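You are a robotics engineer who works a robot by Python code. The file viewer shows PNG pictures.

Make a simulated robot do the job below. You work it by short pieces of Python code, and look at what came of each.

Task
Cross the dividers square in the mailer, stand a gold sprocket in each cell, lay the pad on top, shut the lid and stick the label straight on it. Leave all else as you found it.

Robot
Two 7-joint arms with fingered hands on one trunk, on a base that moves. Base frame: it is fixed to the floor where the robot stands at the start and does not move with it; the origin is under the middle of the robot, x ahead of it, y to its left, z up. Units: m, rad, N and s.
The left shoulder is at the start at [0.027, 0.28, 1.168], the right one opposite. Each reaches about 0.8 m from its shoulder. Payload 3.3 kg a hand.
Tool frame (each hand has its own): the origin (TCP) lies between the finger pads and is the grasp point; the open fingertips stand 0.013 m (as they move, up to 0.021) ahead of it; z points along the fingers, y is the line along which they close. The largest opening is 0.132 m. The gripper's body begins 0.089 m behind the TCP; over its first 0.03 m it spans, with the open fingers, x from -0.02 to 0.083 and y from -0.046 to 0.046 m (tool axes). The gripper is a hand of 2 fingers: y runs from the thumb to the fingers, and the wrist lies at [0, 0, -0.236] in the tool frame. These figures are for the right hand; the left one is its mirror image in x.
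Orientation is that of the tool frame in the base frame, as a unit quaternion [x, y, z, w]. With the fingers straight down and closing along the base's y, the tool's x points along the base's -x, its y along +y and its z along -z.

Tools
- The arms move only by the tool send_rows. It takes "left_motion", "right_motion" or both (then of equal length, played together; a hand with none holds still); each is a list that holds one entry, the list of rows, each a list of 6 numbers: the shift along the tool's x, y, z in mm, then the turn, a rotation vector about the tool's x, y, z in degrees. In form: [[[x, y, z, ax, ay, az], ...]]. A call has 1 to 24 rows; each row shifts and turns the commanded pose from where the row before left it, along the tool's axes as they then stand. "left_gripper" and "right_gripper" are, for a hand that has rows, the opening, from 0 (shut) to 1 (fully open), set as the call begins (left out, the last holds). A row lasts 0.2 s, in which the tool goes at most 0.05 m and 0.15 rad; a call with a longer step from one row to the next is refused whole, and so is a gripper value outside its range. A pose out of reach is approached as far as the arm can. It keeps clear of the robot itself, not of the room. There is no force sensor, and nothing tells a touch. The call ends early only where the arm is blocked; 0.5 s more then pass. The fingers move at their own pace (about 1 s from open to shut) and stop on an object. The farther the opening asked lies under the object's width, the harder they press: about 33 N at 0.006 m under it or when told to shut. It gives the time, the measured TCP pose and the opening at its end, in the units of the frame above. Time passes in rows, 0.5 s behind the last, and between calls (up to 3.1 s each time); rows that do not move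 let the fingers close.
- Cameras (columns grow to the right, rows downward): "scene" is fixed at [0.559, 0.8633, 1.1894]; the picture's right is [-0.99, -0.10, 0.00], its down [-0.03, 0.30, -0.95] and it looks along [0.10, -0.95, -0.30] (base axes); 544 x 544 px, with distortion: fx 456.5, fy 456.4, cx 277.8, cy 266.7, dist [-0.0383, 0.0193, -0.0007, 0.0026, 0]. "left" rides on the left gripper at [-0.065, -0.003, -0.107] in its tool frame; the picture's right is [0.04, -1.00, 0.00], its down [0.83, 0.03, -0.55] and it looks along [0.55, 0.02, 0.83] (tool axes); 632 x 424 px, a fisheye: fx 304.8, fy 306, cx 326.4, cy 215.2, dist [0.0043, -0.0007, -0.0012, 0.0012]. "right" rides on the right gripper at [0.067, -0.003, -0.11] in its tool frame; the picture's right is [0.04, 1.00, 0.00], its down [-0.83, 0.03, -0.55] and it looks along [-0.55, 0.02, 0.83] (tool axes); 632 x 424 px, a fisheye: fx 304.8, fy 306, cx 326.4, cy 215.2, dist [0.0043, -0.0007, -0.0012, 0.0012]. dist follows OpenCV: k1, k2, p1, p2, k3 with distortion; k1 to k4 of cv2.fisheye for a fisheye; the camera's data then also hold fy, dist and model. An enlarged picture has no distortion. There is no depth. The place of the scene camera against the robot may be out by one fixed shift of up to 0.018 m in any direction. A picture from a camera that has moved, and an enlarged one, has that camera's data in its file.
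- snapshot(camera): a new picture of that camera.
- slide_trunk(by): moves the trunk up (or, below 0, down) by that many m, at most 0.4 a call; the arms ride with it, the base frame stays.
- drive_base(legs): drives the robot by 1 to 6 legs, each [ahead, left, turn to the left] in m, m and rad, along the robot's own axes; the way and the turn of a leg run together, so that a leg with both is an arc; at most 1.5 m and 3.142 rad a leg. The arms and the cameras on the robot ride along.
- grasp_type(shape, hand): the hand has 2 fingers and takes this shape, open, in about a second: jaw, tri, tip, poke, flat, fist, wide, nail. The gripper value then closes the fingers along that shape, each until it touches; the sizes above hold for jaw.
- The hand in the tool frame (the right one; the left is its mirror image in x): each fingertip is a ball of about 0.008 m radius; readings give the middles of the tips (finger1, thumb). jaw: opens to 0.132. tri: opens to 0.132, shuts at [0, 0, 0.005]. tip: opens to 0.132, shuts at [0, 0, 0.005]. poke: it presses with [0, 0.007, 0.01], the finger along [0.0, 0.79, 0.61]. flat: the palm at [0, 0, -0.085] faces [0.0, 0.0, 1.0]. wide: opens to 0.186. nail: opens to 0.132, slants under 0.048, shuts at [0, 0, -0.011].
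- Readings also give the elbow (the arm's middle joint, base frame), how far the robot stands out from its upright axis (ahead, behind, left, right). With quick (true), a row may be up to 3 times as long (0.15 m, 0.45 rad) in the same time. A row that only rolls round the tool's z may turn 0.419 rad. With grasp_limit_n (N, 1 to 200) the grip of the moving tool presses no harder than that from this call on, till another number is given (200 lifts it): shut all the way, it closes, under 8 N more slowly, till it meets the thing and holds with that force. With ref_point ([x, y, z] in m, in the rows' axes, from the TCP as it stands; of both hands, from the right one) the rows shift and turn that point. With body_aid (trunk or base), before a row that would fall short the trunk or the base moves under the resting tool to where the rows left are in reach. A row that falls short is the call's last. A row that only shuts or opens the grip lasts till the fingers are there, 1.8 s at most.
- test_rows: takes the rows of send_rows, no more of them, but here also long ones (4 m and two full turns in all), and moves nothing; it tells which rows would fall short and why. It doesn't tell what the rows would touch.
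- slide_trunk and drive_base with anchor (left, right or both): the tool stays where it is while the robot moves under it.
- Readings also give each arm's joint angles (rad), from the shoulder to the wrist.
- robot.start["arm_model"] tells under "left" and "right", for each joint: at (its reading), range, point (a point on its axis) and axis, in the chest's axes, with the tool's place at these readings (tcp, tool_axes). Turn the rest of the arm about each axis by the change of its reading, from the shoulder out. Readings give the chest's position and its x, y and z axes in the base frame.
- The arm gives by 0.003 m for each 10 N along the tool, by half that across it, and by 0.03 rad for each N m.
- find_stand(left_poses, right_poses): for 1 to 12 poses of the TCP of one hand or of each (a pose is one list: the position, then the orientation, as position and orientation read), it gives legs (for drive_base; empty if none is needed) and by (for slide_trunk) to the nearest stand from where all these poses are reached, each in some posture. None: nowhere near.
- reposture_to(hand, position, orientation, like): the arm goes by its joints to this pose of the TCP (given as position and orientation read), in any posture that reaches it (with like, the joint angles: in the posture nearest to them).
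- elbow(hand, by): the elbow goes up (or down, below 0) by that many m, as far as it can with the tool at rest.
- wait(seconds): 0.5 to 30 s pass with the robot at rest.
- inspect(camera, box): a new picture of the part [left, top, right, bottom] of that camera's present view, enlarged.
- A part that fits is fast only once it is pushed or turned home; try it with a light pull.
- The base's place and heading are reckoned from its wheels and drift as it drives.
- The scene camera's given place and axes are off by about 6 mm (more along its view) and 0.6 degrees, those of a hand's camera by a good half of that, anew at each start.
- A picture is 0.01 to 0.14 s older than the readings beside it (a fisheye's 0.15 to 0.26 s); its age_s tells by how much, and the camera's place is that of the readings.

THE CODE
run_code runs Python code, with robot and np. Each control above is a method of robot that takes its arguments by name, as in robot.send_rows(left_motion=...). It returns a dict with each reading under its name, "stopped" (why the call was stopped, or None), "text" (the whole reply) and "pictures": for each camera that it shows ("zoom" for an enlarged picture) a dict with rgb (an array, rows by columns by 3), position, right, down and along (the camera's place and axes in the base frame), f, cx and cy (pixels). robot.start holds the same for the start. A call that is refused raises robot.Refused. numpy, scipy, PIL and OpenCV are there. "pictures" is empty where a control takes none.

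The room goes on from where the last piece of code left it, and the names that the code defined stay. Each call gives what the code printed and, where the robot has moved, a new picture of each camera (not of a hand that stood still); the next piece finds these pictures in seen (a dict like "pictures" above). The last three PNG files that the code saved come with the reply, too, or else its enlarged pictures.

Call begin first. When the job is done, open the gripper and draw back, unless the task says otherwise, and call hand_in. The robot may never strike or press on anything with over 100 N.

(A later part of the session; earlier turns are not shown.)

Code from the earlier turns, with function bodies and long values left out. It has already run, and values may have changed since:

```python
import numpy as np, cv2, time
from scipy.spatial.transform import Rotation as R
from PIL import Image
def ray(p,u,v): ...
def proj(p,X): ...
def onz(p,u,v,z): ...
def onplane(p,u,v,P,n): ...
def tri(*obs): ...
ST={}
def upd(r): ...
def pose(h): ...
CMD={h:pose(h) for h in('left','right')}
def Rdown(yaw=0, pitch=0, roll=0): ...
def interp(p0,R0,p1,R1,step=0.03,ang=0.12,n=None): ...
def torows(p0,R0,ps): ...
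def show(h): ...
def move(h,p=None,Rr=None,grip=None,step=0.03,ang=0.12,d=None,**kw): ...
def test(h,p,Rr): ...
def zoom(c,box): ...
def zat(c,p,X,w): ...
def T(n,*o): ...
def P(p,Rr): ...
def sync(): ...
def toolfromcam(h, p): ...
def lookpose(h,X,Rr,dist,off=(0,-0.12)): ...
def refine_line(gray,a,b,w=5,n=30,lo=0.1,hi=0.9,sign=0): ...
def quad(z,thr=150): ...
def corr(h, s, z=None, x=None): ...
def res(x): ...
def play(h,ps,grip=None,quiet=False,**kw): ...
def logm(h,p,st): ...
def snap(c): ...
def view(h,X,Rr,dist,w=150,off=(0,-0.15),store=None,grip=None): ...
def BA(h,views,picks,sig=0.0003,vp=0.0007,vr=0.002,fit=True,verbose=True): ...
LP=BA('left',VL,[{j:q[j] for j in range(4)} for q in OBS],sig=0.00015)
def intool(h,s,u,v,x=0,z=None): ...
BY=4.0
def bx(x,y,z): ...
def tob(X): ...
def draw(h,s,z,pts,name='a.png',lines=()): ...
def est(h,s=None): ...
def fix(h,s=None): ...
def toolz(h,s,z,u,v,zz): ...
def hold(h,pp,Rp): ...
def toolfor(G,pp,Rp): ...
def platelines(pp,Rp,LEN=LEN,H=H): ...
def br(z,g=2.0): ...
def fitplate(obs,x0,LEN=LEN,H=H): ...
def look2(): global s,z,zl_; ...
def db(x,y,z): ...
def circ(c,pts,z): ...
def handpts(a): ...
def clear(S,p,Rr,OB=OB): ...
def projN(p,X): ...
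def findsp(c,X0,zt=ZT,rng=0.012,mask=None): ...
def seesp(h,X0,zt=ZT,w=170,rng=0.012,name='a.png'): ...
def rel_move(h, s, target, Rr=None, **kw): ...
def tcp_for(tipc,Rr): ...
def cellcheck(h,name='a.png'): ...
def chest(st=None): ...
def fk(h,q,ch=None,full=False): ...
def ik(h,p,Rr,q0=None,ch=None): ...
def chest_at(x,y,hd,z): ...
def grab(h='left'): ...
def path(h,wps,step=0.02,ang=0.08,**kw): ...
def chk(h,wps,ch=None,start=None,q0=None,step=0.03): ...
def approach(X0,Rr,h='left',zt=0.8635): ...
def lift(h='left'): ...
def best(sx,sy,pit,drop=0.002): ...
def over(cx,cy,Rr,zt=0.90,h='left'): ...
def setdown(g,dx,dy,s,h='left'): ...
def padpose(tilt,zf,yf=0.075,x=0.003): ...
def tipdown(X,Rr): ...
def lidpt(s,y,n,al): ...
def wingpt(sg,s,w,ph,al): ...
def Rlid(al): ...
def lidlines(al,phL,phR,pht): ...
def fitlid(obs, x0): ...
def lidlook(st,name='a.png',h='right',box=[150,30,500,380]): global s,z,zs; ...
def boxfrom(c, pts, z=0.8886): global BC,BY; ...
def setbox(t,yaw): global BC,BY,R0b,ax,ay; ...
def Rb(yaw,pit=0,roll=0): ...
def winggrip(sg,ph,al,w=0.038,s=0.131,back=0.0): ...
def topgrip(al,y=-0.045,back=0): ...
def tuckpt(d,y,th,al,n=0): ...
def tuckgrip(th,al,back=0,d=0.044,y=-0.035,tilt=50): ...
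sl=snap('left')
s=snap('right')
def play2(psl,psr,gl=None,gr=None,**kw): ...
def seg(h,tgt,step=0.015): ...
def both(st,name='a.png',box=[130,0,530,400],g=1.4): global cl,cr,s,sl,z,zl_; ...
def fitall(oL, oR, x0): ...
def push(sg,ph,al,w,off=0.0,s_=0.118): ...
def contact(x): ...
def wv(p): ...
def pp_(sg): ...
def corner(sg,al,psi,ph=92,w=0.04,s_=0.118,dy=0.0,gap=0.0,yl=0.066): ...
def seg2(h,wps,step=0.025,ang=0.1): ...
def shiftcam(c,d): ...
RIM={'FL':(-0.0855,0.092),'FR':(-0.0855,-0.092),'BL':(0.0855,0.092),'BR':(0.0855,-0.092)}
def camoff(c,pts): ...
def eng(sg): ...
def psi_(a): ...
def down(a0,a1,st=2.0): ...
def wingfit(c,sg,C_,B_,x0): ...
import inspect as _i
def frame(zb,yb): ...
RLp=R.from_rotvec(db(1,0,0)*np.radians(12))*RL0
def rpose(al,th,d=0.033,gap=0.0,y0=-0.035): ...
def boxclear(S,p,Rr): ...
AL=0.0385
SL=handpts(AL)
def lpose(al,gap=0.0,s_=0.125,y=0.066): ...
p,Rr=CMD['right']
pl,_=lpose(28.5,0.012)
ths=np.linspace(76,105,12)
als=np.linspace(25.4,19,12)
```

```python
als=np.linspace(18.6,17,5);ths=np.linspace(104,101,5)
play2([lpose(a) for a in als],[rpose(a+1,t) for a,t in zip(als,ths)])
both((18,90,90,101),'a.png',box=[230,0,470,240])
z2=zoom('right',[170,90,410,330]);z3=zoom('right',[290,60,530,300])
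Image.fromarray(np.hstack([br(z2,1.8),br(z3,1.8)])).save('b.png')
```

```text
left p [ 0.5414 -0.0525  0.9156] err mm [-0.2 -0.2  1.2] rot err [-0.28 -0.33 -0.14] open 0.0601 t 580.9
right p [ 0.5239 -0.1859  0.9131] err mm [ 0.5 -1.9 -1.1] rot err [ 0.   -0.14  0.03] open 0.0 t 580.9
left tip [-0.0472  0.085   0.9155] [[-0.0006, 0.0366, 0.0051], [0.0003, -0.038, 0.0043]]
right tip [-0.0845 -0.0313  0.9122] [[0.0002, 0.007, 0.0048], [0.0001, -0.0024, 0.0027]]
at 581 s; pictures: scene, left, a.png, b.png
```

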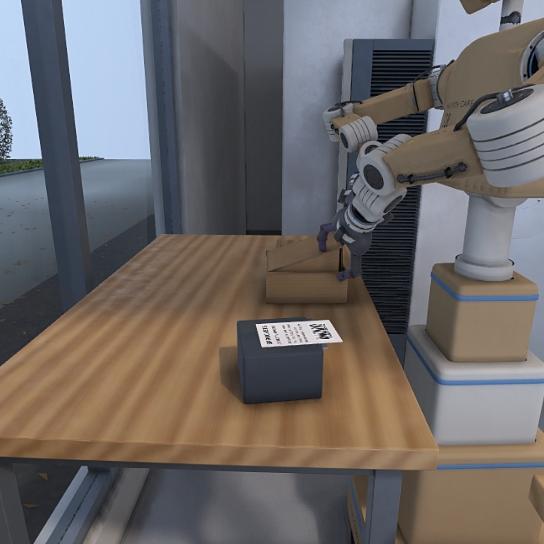

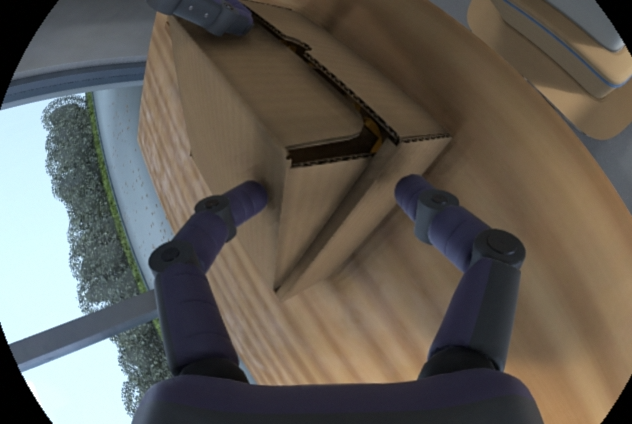

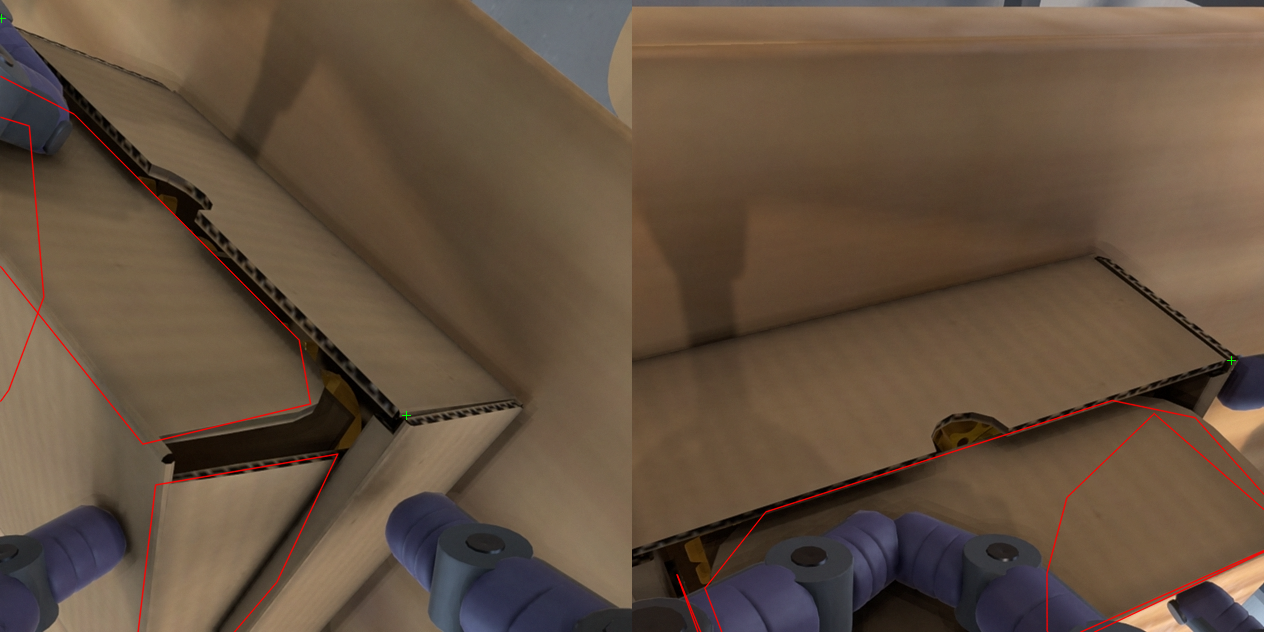

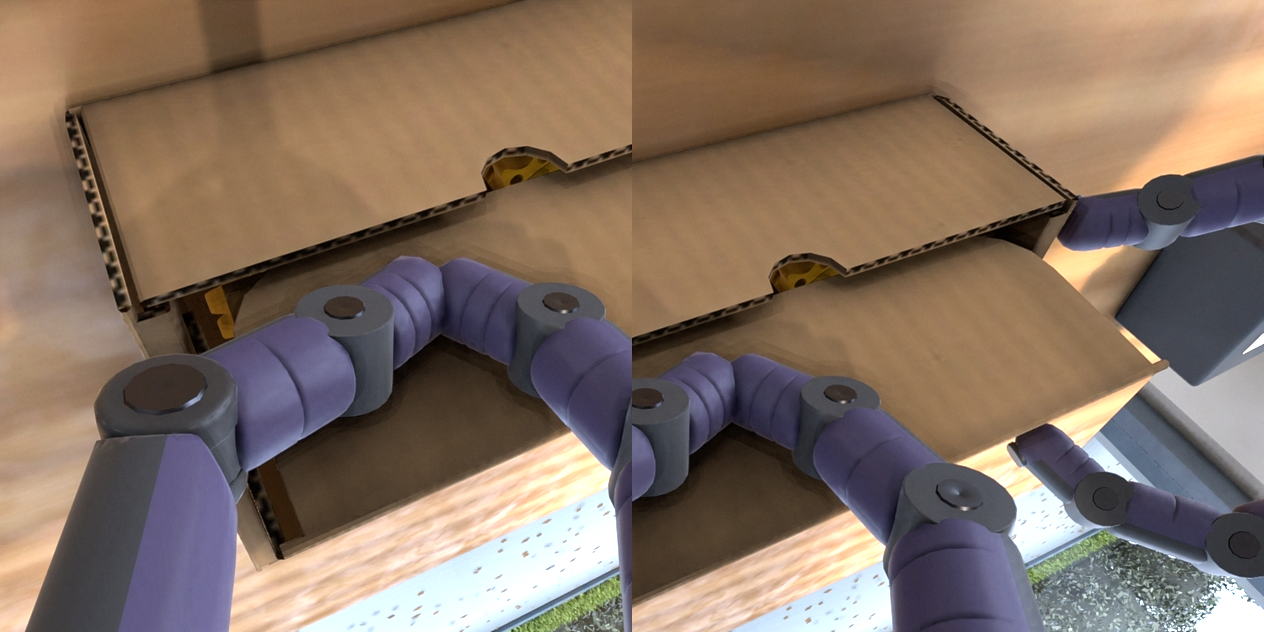

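```python
p,Rr=CMD['right']
move('right',p+db(-0.012,0,0.004),step=0.003)
both((18,90,90,97),'a.png',box=[230,0,470,240])
```

```text
right p [ 0.5128 -0.1856  0.9177] err mm [ 1.3 -0.1 -0.5] rot err [-0.24 -0.16  0.07] open 0.0 t 582.9
left tip [-0.0473  0.0851  0.9153] [[-0.0001, 0.0384, 0.0052], [0.0003, -0.038, 0.0043]]
right tip [-0.0953 -0.0296  0.9168] [[0.0002, 0.007, 0.0048], [0.0001, -0.0024, 0.0027]]
at 583 s; pictures: scene, right, a.png
```

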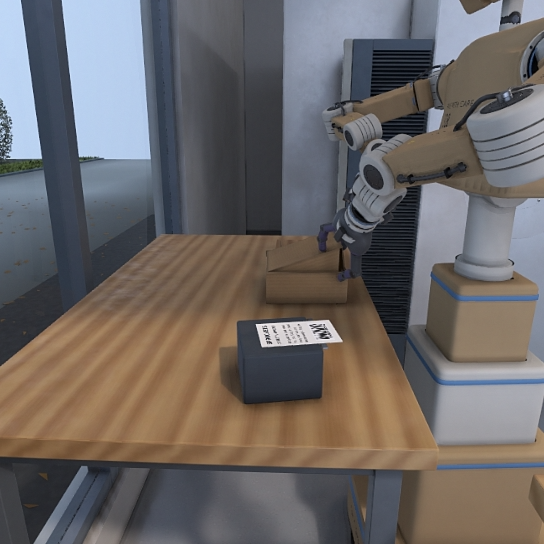

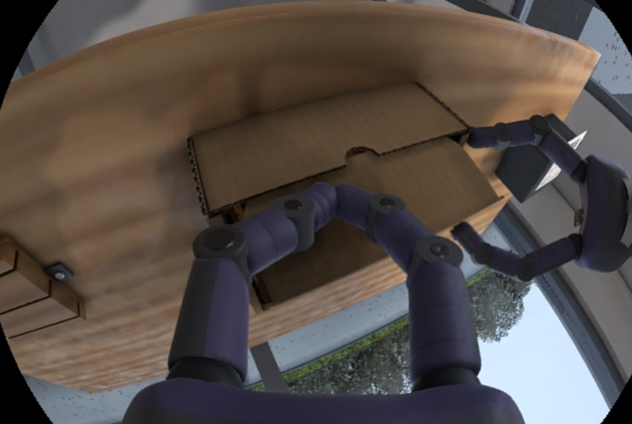

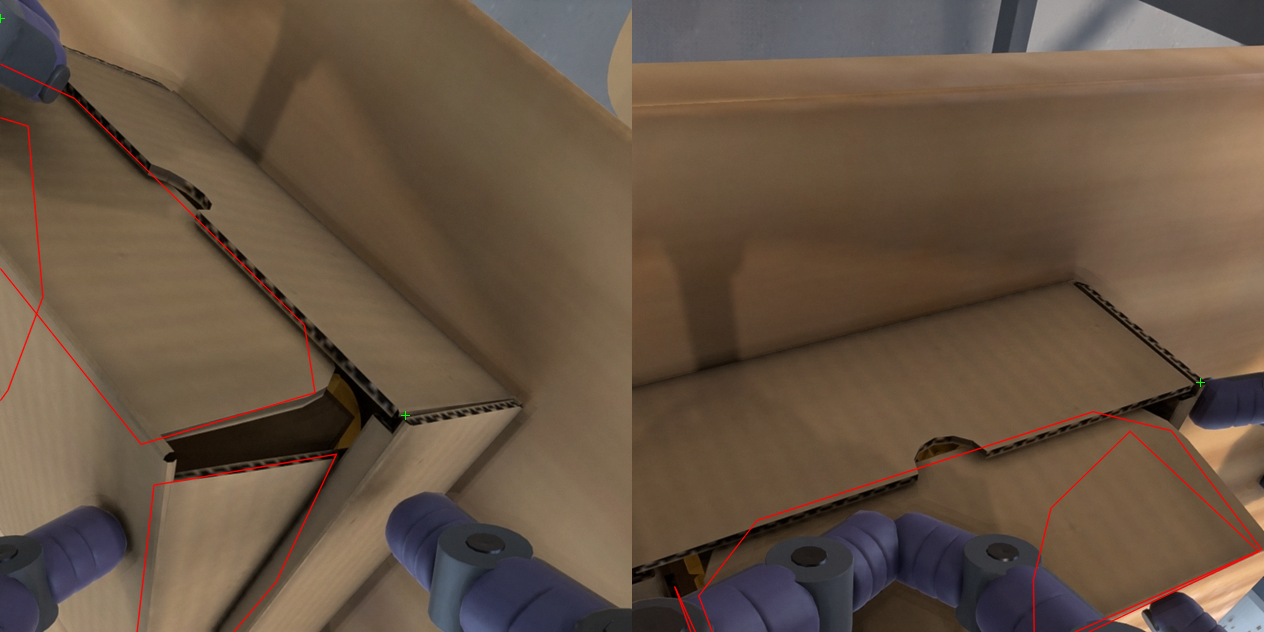

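```python
p,Rr=CMD['right']
move('right',p+db(-0.015,0,0.02),step=0.01)
als=np.linspace(16.4,8,14)
play('left',[lpose(a) for a in als])
both((9,90,90,92),'a.png',box=[170,0,490,320])
```

```text
right p [ 0.496  -0.1885  0.9366] err mm [-0.6 -1.1 -1.6] rot err [ 0.02 -0.16  0.14] open 0.0 t 584.5
left p [ 0.5354 -0.0522  0.896 ] err mm [-0.6  0.8  0.4] rot err [-0.28 -0.37 -0.04] open 0.06 t 587.6
left tip [-0.0532  0.0856  0.8963] [[-0.0001, 0.0372, 0.0049], [0.0003, -0.038, 0.0043]]
right tip [-0.1119 -0.0309  0.9355] [[0.0002, 0.007, 0.0048], [0.0001, -0.0024, 0.0027]]
at 588 s; pictures: scene, right, left, a.png
```

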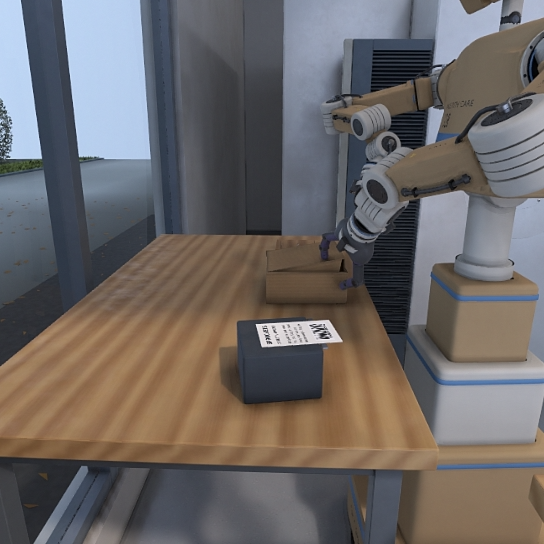

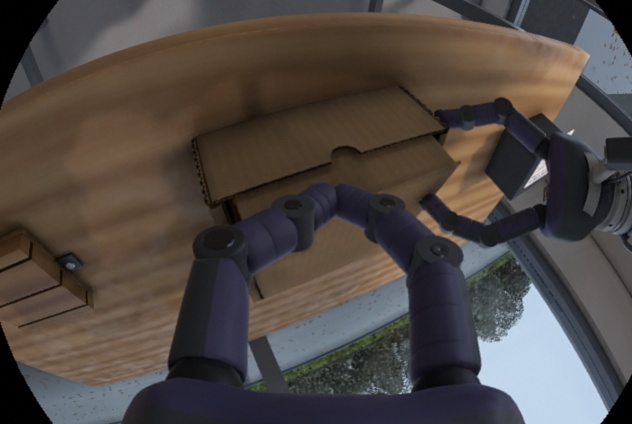

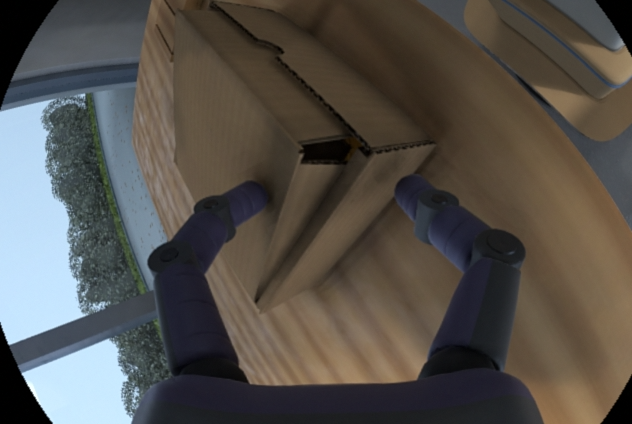

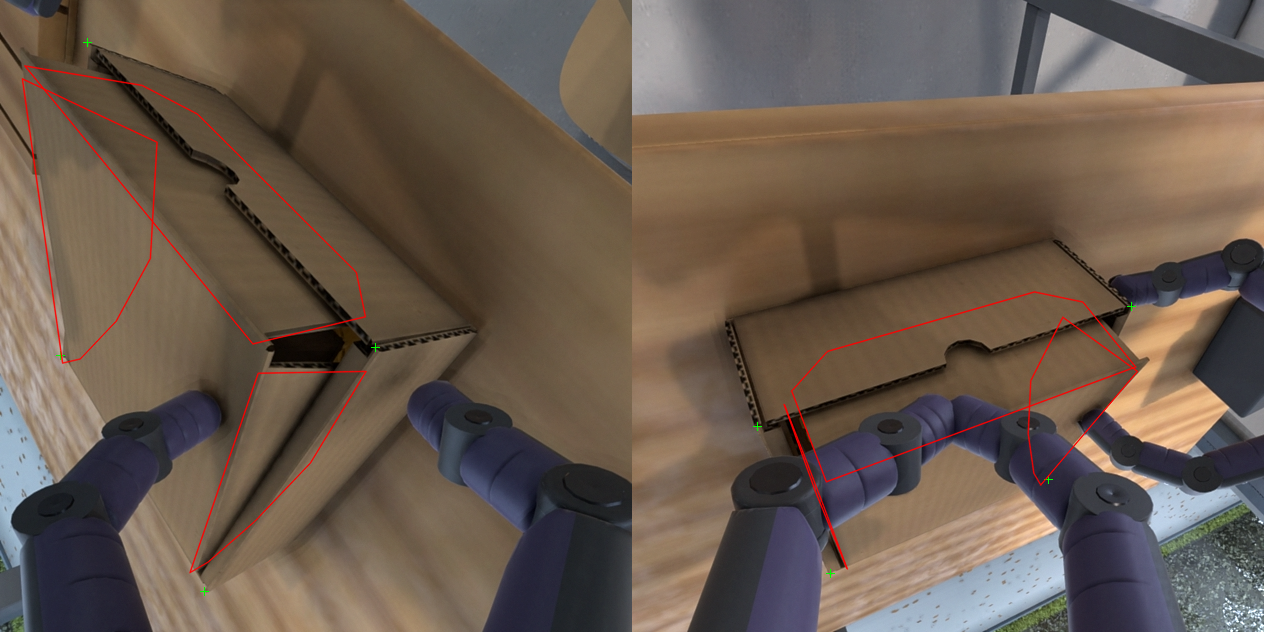

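```python
als=np.linspace(7.4,0,13)
play('left',[lpose(a) for a in als])
both(None,'a.png',box=[170,0,490,320])
```

```text
left p [ 0.5343 -0.0526  0.8801] err mm [0.8 0.8 1.8] rot err [-0.28 -0.37 -0.04] open 0.0606 t 591.0
left tip [-0.0548  0.0852  0.88  ] [[0.0, 0.0392, 0.0052], [0.0003, -0.038, 0.0043]]
right tip [-0.112  -0.031   0.9355] [[0.0002, 0.007, 0.0048], [0.0001, -0.0024, 0.0027]]
at 592 s; pictures: scene, left, a.png
```

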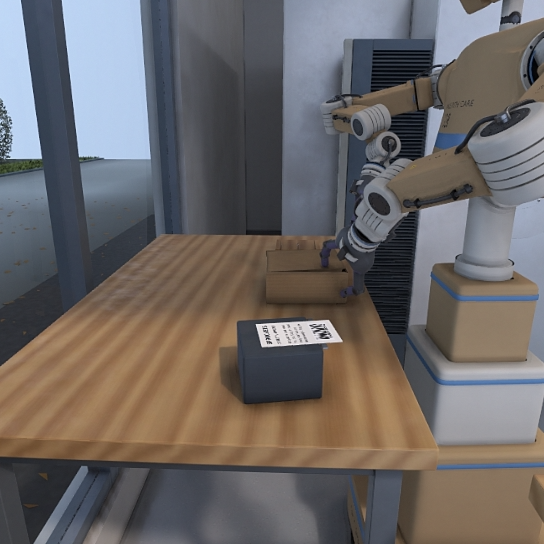

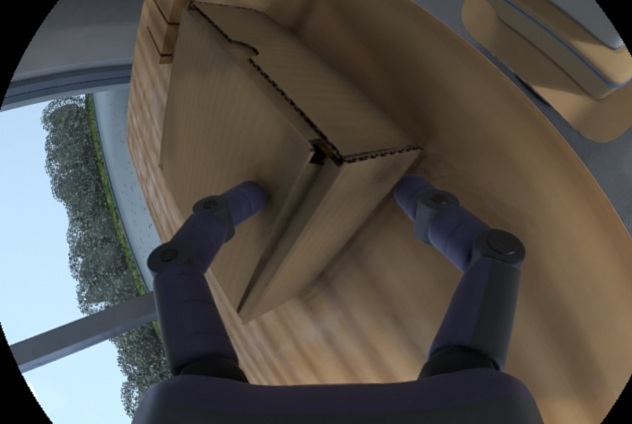

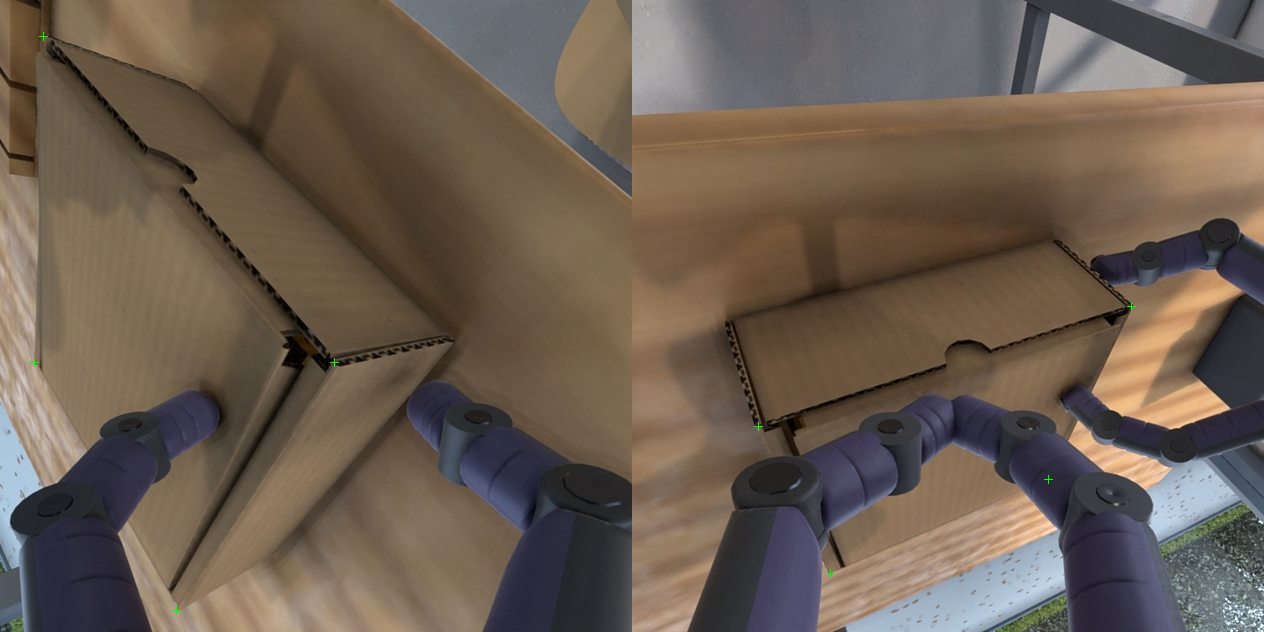

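```python
for a in(-0.6,-1.2):
    play('left',[lpose(a+0.3),lpose(a)]);print(ST['left_fingertips'])
both(None,'a.png',box=[170,0,490,320])
zs=zoom('scene',[255,225,375,325]);Image.fromarray(br(zs,1.3)).save('b.png')
```

```text
left p [ 0.533  -0.0528  0.8776] err mm [-0.4  0.6  0.6] rot err [-0.18 -0.29 -0.14] open 0.0605 t 592.3
[[0.0, 0.0392, 0.0052], [0.0003, -0.038, 0.0043]]
left p [ 0.5331 -0.0535  0.8755] err mm [-0.3 -0.1 -0.2] rot err [-0.28 -0.37 -0.04] open 0.0605 t 592.9
[[-0.0002, 0.037, 0.005], [0.0003, -0.038, 0.0043]]
left tip [-0.0559  0.0844  0.876 ] [[-0.0002, 0.037, 0.005], [0.0003, -0.038, 0.0043]]
right tip [-0.112  -0.0309  0.9355] [[0.0002, 0.007, 0.0048], [0.0001, -0.0024, 0.0027]]
at 593 s; pictures: scene, a.png, b.png
```

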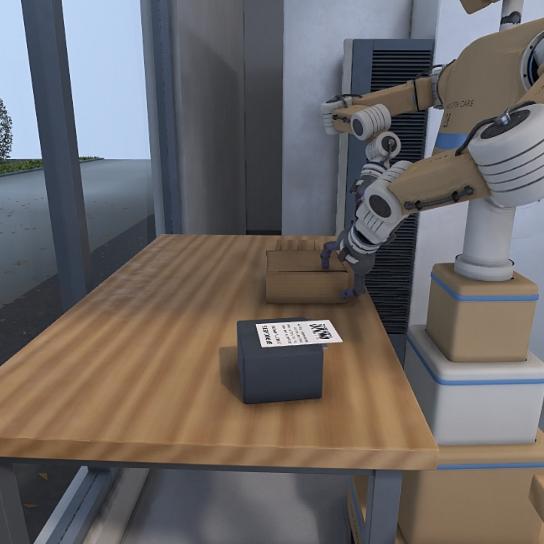

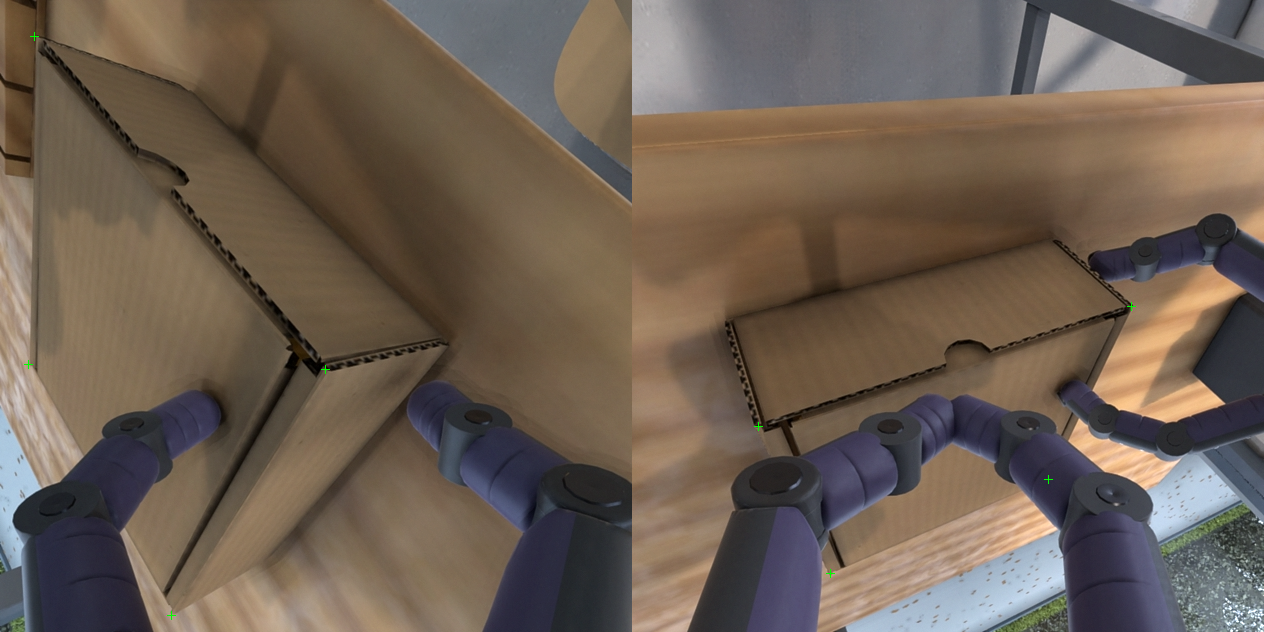

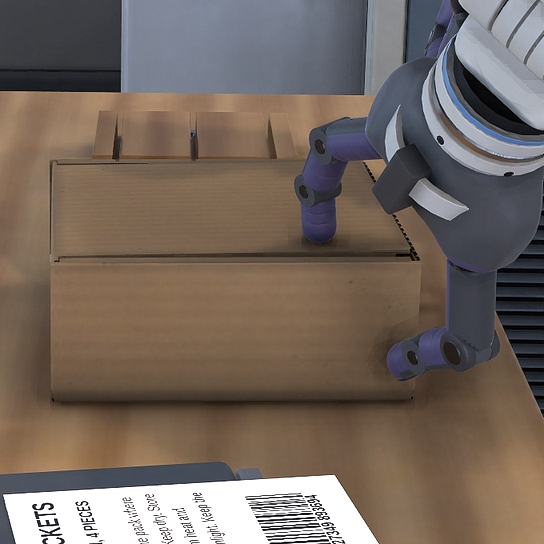

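```python
p,Rr=CMD['left']
path('left',[(p+db(0,0.002,0.01),Rr),(p+db(-0.01,0.035,0.04),Rr)],step=0.008)
upd(robot.wait(seconds=2))
both(None,'a.png',box=[170,0,490,320])
zs=zoom('scene',[255,225,375,325]);Image.fromarray(br(zs,1.3)).save('b.png')
```

```text
left p [ 0.5175 -0.0218  0.9164] err mm [-1.6 -1.9  0.7] rot err [-0.04 -0.35  0.1 ] open 0.0596 t 595.4
left tip [-0.0666  0.1179  0.9168] [[0.0, 0.037, 0.0046], [0.0003, -0.038, 0.0043]]
right tip [-0.1119 -0.0307  0.9355] [[0.0002, 0.007, 0.0048], [0.0001, -0.0024, 0.0027]]
at 598 s; pictures: scene, left, a.png, b.png
```

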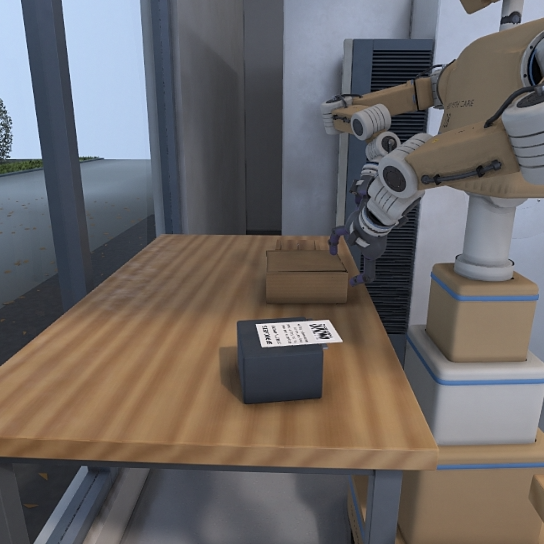

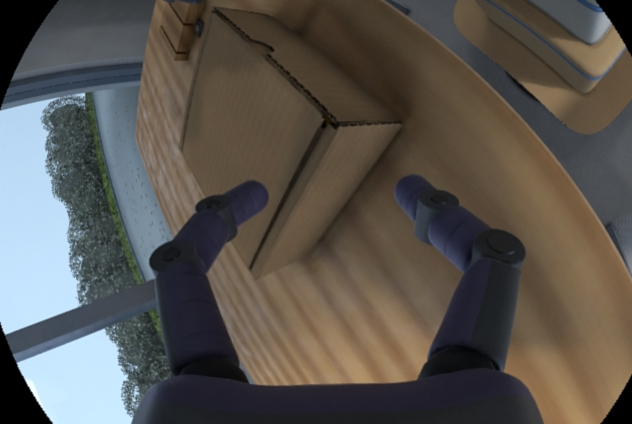

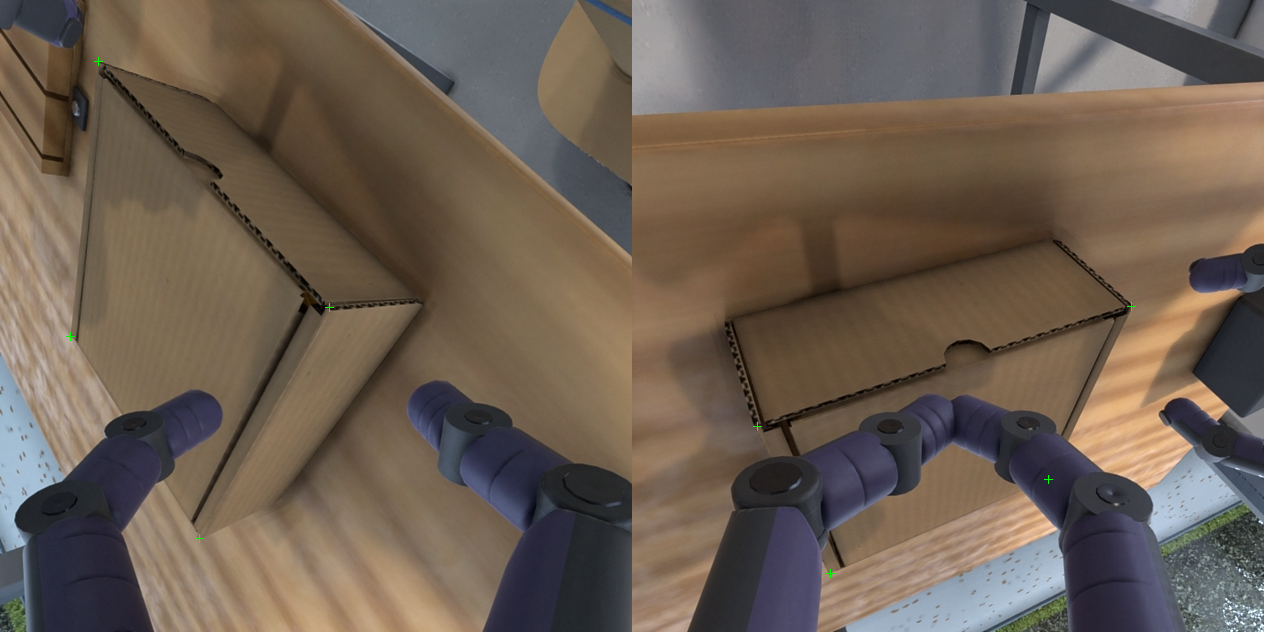

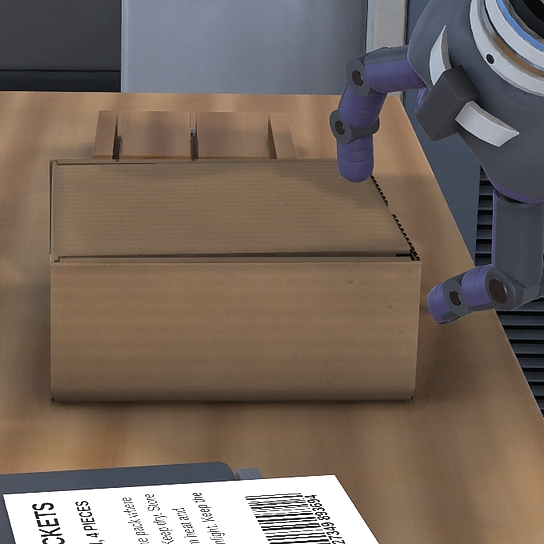

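```python
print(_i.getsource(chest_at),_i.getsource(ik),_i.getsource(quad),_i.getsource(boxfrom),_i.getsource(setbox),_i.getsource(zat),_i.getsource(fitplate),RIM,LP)
def Rh(yaw,beta,roll=0,up=1):
    # hand pointing along yaw, pitched down by beta, finger on top (up=1)
    return R.from_euler('z',yaw,degrees=True)*R.from_euler('y',beta,degrees=True)*R.from_euler('x',roll,degrees=True)*R.from_matrix(np.c_[[0,up,0],[0,0,up],[1,0,0]])
G=np.array([0.548,0.247,0.897])
for up in(1,-1):
  for bxx,byy,cz in((0.06,-0.19,1.2),(0.06,-0.19,1.286),(0.03,-0.22,1.2),(0.1,-0.19,1.2)):
    ch=chest_at(bxx,byy,0.127,cz)
    st=(np.array([0.45,0.1,1.0]),CMD['left'][1])
    o,q=chk('left',[(G+[-0.06,-0.015,0.08],Rh(14.6,20,0,up)),(G,Rh(14.6,0,0,up))],ch,start=st)
    o2,q2=chk('left',[(G+[-0.02,0,0.07],Rh(14.6,0,0,up)),(bx(-0.048,0,0.93),Rh(BY,15,0,up))],ch,start=(G,Rh(14.6,0,0,up)),q0=q)
    print(up,bxx,byy,cz,[float(a[0]) for a in o+o2],np.round(q,2),np.round(q2,2))
```

```text
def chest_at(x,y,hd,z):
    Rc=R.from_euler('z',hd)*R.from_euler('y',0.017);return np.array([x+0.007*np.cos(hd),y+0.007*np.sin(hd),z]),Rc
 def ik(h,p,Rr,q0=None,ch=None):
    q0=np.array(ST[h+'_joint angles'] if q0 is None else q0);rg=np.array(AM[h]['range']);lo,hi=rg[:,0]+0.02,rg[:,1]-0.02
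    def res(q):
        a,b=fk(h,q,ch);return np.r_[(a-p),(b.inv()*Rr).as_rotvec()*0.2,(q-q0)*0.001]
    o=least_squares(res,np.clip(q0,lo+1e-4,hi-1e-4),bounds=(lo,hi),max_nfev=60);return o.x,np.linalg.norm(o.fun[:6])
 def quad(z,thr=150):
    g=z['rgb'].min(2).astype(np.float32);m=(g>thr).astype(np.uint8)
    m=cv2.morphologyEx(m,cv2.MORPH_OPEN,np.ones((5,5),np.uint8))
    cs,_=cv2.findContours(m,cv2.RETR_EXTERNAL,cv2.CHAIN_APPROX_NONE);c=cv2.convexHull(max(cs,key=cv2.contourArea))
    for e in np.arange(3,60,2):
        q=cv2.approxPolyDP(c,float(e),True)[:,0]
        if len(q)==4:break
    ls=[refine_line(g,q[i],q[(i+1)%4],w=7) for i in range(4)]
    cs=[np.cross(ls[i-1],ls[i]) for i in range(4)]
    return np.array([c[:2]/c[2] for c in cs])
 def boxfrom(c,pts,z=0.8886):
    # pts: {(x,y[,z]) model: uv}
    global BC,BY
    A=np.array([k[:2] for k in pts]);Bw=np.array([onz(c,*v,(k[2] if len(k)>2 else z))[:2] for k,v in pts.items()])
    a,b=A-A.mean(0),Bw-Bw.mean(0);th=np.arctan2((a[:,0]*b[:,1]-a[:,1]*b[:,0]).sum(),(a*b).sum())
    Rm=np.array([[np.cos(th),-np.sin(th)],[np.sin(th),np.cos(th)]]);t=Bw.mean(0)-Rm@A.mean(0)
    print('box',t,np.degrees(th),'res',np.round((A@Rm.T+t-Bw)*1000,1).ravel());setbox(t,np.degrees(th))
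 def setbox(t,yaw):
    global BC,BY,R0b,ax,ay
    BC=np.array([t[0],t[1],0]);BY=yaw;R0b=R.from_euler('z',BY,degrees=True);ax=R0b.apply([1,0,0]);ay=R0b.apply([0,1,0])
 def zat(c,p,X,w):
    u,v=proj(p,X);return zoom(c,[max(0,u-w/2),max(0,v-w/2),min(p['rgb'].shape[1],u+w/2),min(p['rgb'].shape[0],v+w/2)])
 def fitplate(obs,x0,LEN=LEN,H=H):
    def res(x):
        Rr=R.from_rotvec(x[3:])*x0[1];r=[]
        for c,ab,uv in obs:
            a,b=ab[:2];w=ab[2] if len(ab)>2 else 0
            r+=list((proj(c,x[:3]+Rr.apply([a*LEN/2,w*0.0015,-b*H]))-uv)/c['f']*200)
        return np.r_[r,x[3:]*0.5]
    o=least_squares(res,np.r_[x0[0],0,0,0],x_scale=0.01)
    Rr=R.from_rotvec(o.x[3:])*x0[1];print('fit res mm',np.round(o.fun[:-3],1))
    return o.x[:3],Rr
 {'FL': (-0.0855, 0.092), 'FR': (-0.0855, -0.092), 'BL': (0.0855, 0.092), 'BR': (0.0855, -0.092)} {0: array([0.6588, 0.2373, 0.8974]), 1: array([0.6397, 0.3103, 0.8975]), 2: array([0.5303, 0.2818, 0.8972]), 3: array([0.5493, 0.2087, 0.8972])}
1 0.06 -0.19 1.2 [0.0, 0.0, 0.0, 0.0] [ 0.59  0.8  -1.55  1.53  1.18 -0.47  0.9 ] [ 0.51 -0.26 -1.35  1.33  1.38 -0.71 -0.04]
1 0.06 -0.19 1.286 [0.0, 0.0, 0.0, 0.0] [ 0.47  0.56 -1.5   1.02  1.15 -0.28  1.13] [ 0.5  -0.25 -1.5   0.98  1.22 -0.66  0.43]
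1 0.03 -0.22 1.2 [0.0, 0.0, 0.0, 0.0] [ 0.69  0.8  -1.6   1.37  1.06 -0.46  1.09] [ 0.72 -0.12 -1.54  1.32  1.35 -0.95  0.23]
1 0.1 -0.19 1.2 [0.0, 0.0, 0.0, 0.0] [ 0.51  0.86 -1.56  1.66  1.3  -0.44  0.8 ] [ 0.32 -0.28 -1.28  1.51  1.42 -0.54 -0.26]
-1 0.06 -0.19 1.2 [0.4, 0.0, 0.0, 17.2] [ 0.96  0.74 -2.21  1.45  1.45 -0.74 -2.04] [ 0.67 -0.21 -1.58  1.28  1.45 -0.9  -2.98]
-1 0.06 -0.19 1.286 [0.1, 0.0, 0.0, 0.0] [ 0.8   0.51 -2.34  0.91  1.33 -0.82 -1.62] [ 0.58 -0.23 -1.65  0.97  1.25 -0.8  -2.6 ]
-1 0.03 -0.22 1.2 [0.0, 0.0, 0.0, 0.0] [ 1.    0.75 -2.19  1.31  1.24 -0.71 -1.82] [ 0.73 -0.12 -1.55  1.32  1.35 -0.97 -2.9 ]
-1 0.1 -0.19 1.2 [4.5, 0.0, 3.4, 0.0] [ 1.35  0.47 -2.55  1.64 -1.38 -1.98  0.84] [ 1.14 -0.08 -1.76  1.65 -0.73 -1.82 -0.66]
at 598 s; pictures: none, as the robot has not moved
```

```python
pl,Rl=CMD['left'];pr,Rr=CMD['right']
play2(seg('left',(pl+np.array([0,0.03,0.10]),Rl),0.025),seg('right',(pr+np.array([0,-0.02,0.08]),Rr),0.025))
r=upd(robot.drive_base(legs=[[-0.135,0,0]]));print(r['stopped'],r['robot x, y, heading'],r['chest position'])
CMD['left']=pose('left');CMD['right']=pose('right')
wl=[(np.array([0.50,0.235,1.0]),Rh(14.6,40,0,1))]
print(chk('left',wl))
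wr=[(bx(-0.06,-0.03,1.0),Rb(0,45))]
print(chk('right',wr))
print(np.round(Rb(0,45).as_matrix(),2),np.round(CMD['right'][1].as_matrix(),2))
```

```text
left p [0.5176 0.01   1.0147] err mm [-1.5 -0.1 -1. ] rot err [-0.04 -0.35  0.1 ] open 0.0596 t 600.1
right p [ 0.5001 -0.2083  1.0192] err mm [ 3.5 -0.9  1. ] rot err [-0.15 -0.13 -0.06] open 0.0 t 600.1
None [0.0495, -0.1969, 0.124] [0.0535, -0.1994, 1.2894]
([(np.float64(0.0), 2.24, 2.03)], array([ 1.1674,  1.1428, -1.427 ,  2.03  , -0.6995, -0.8957,  2.1274]))
([(np.float64(0.0), 2.35, 1.53)], array([ 1.6807, -0.137 , -1.9533,  1.5323, -1.2661, -0.6638,  1.6948]))
[[-0.7  -0.13  0.7 ]
 [-0.09  0.99  0.09]
 [-0.71  0.   -0.71]] [[-0.94 -0.11  0.31]
 [ 0.05  0.89  0.46]
 [-0.33  0.45 -0.83]]
at 602 s; pictures: scene, right, left
```

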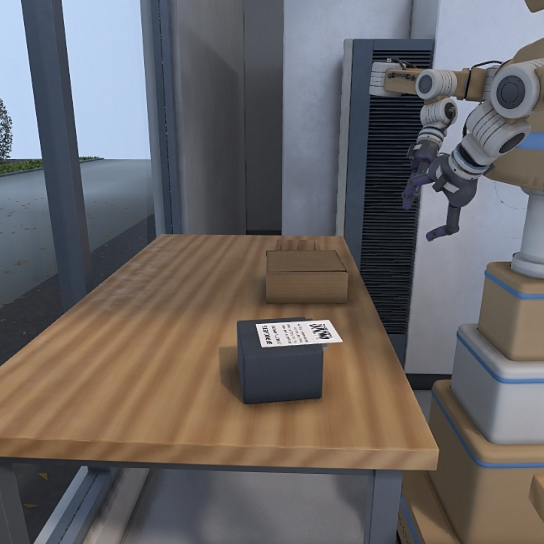

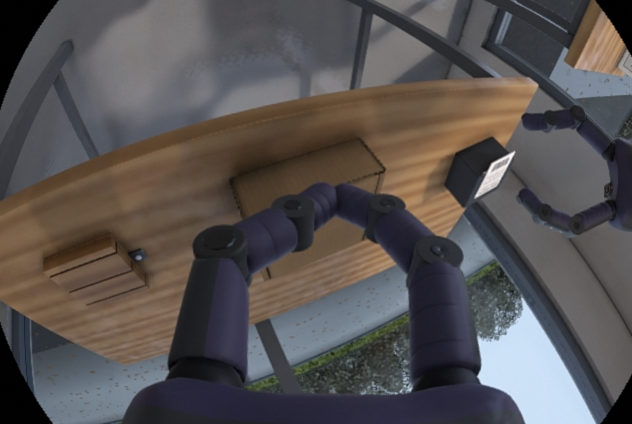

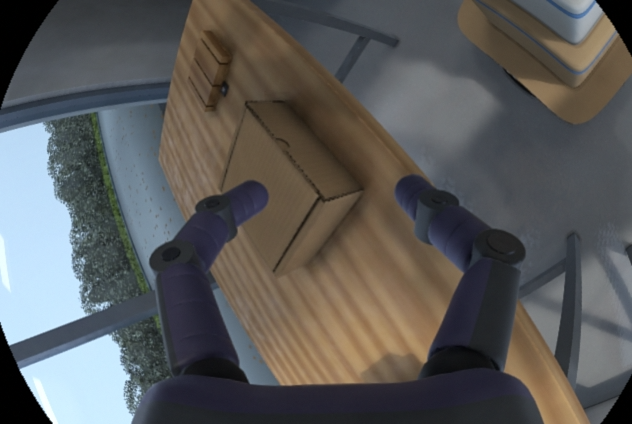

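```python
path('left',[(np.array([0.50,0.235,0.99]),Rh(14.6,42,0,1))],step=0.03,ang=0.12,grip=0.8)
path('right',[(bx(-0.05,-0.03,0.99),Rb(0,25))],step=0.03,ang=0.12,grip=1.0)
upd(robot.wait(seconds=0.5))
sl=snap('left');zl_=zat('left',sl,np.array([0.594,0.26,0.897]),230);s=snap('right');z=zat('right',s,bx(0,0,0.89),360)
C=[bx(a*0.0855,b*0.092,0.8886) for a,b in[(1,1),(1,-1),(-1,-1),(-1,1)]]
Image.fromarray(np.hstack([draw('left',sl,zl_,list(LP.values()),None),draw('right',s,z,C,None)])).save('a.png')
print(ST['left_joint angles'],ST['left_elbow'],ST['chest position'])
```

```text
left p [0.4986 0.2362 0.9916] err mm [-1.4  1.2  1.6] rot err [-0.09  0.25  0.21] open 0.1055 t 604.7
right p [ 0.5561 -0.17    0.9925] err mm [-1.8  2.6  2.5] rot err [ 0.01  0.25 -0.2 ] open 0.1317 t 606.6
[1.182, 1.134, -1.426, 2.037, -0.773, -0.887, 2.183] [0.1441, 0.3479, 1.2341] [0.0562, -0.1968, 1.2885]
at 607 s; pictures: scene, right, left, a.png
```

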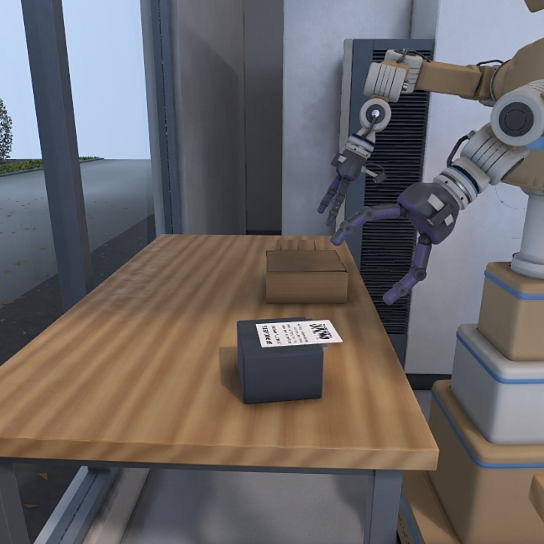

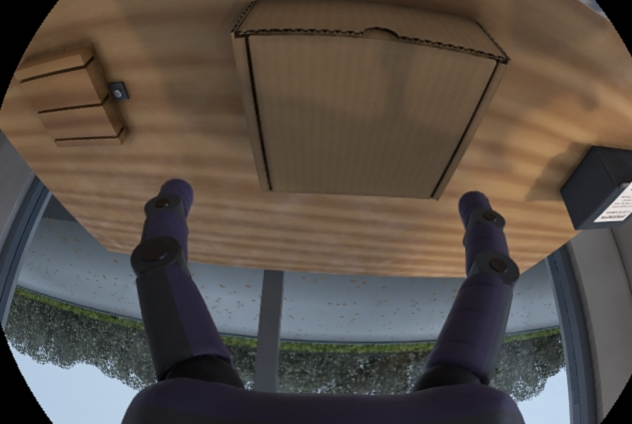

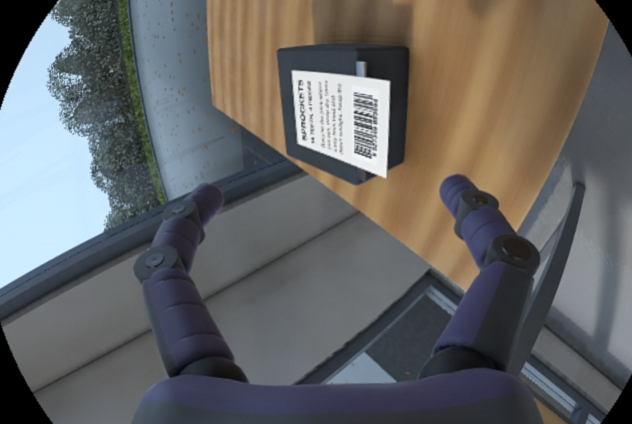

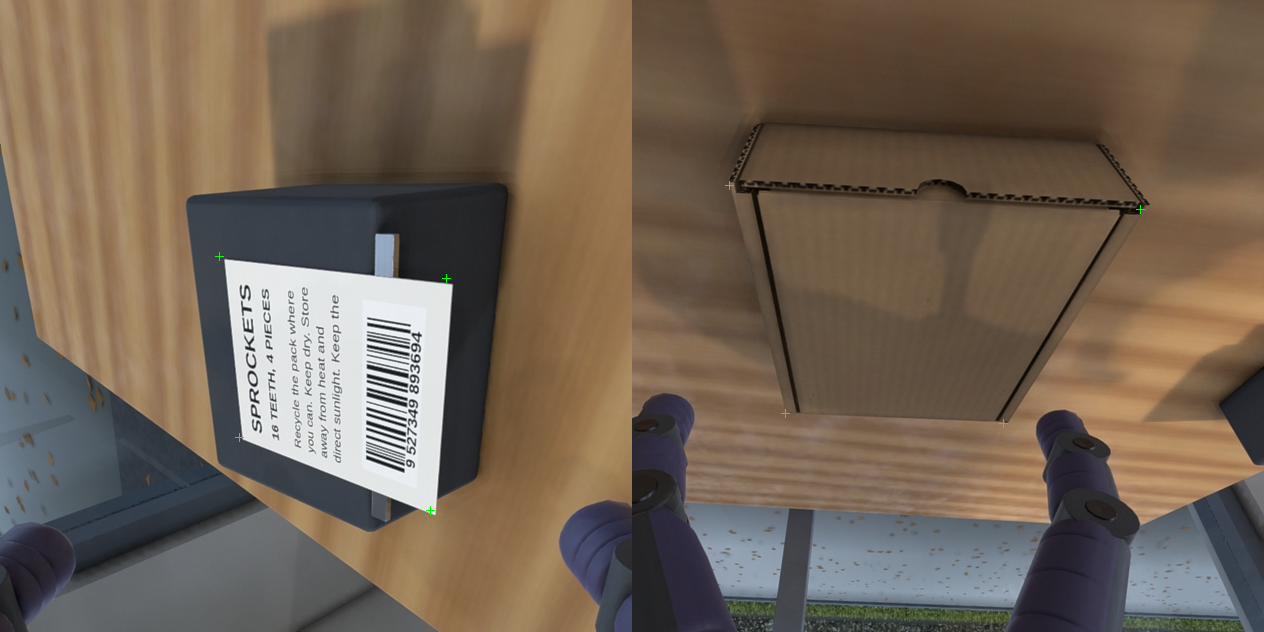

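```python
V1=corr('left',sl,zl_);Q1=quad(zl_);print(Q1)
wl=[(np.array([0.48,0.228,0.935]),Rh(14.6,15,0,1)),(np.array([0.505,0.236,0.897]),Rh(14.6,-3,0,1)),(np.array([0.545,0.248,0.897]),Rh(14.6,-3,0,1))]
print(chk('left',wl))
path('left',wl[:1],step=0.02,ang=0.1,grip=0.3)
upd(robot.wait(seconds=0.5))
sl=snap('left');zl_=zat('left',sl,np.array([0.575,0.255,0.897]),230)
V2=corr('left',sl,zl_);Q2=quad(zl_);print(Q2)
draw('left',sl,zl_,list(LP.values()),'a.png')
print(ST['left_joint angles'],ST['left_elbow'],ST['chest position'])
```

```text
[[223.8598 258.7043]
 [452.3148 283.9116]
 [435.2416 515.1   ]
 [242.099  438.9274]]
([(np.float64(0.0), 2.05, 1.78), (np.float64(0.0), 1.57, 0.96), (np.float64(0.0), 0.87, 0.77)], array([ 0.5375,  0.4889, -1.6943,  0.7652,  1.2183, -0.3367,  1.345 ]))
left p [0.4805 0.2313 0.9333] err mm [ 0.5  3.3 -1.7] rot err [ 0.21 -0.04  0.16] open 0.0436 t 608.5
[[251.1854 229.3019]
 [355.532  277.9696]
 [350.0922 533.5064]
 [261.5808 413.5216]]
[0.663, 0.934, -1.812, 1.785, 1.218, -0.7, 0.897] [0.1208, 0.3101, 1.1326] [0.0548, -0.1972, 1.2888]
at 609 s; pictures: scene, left, a.png
```

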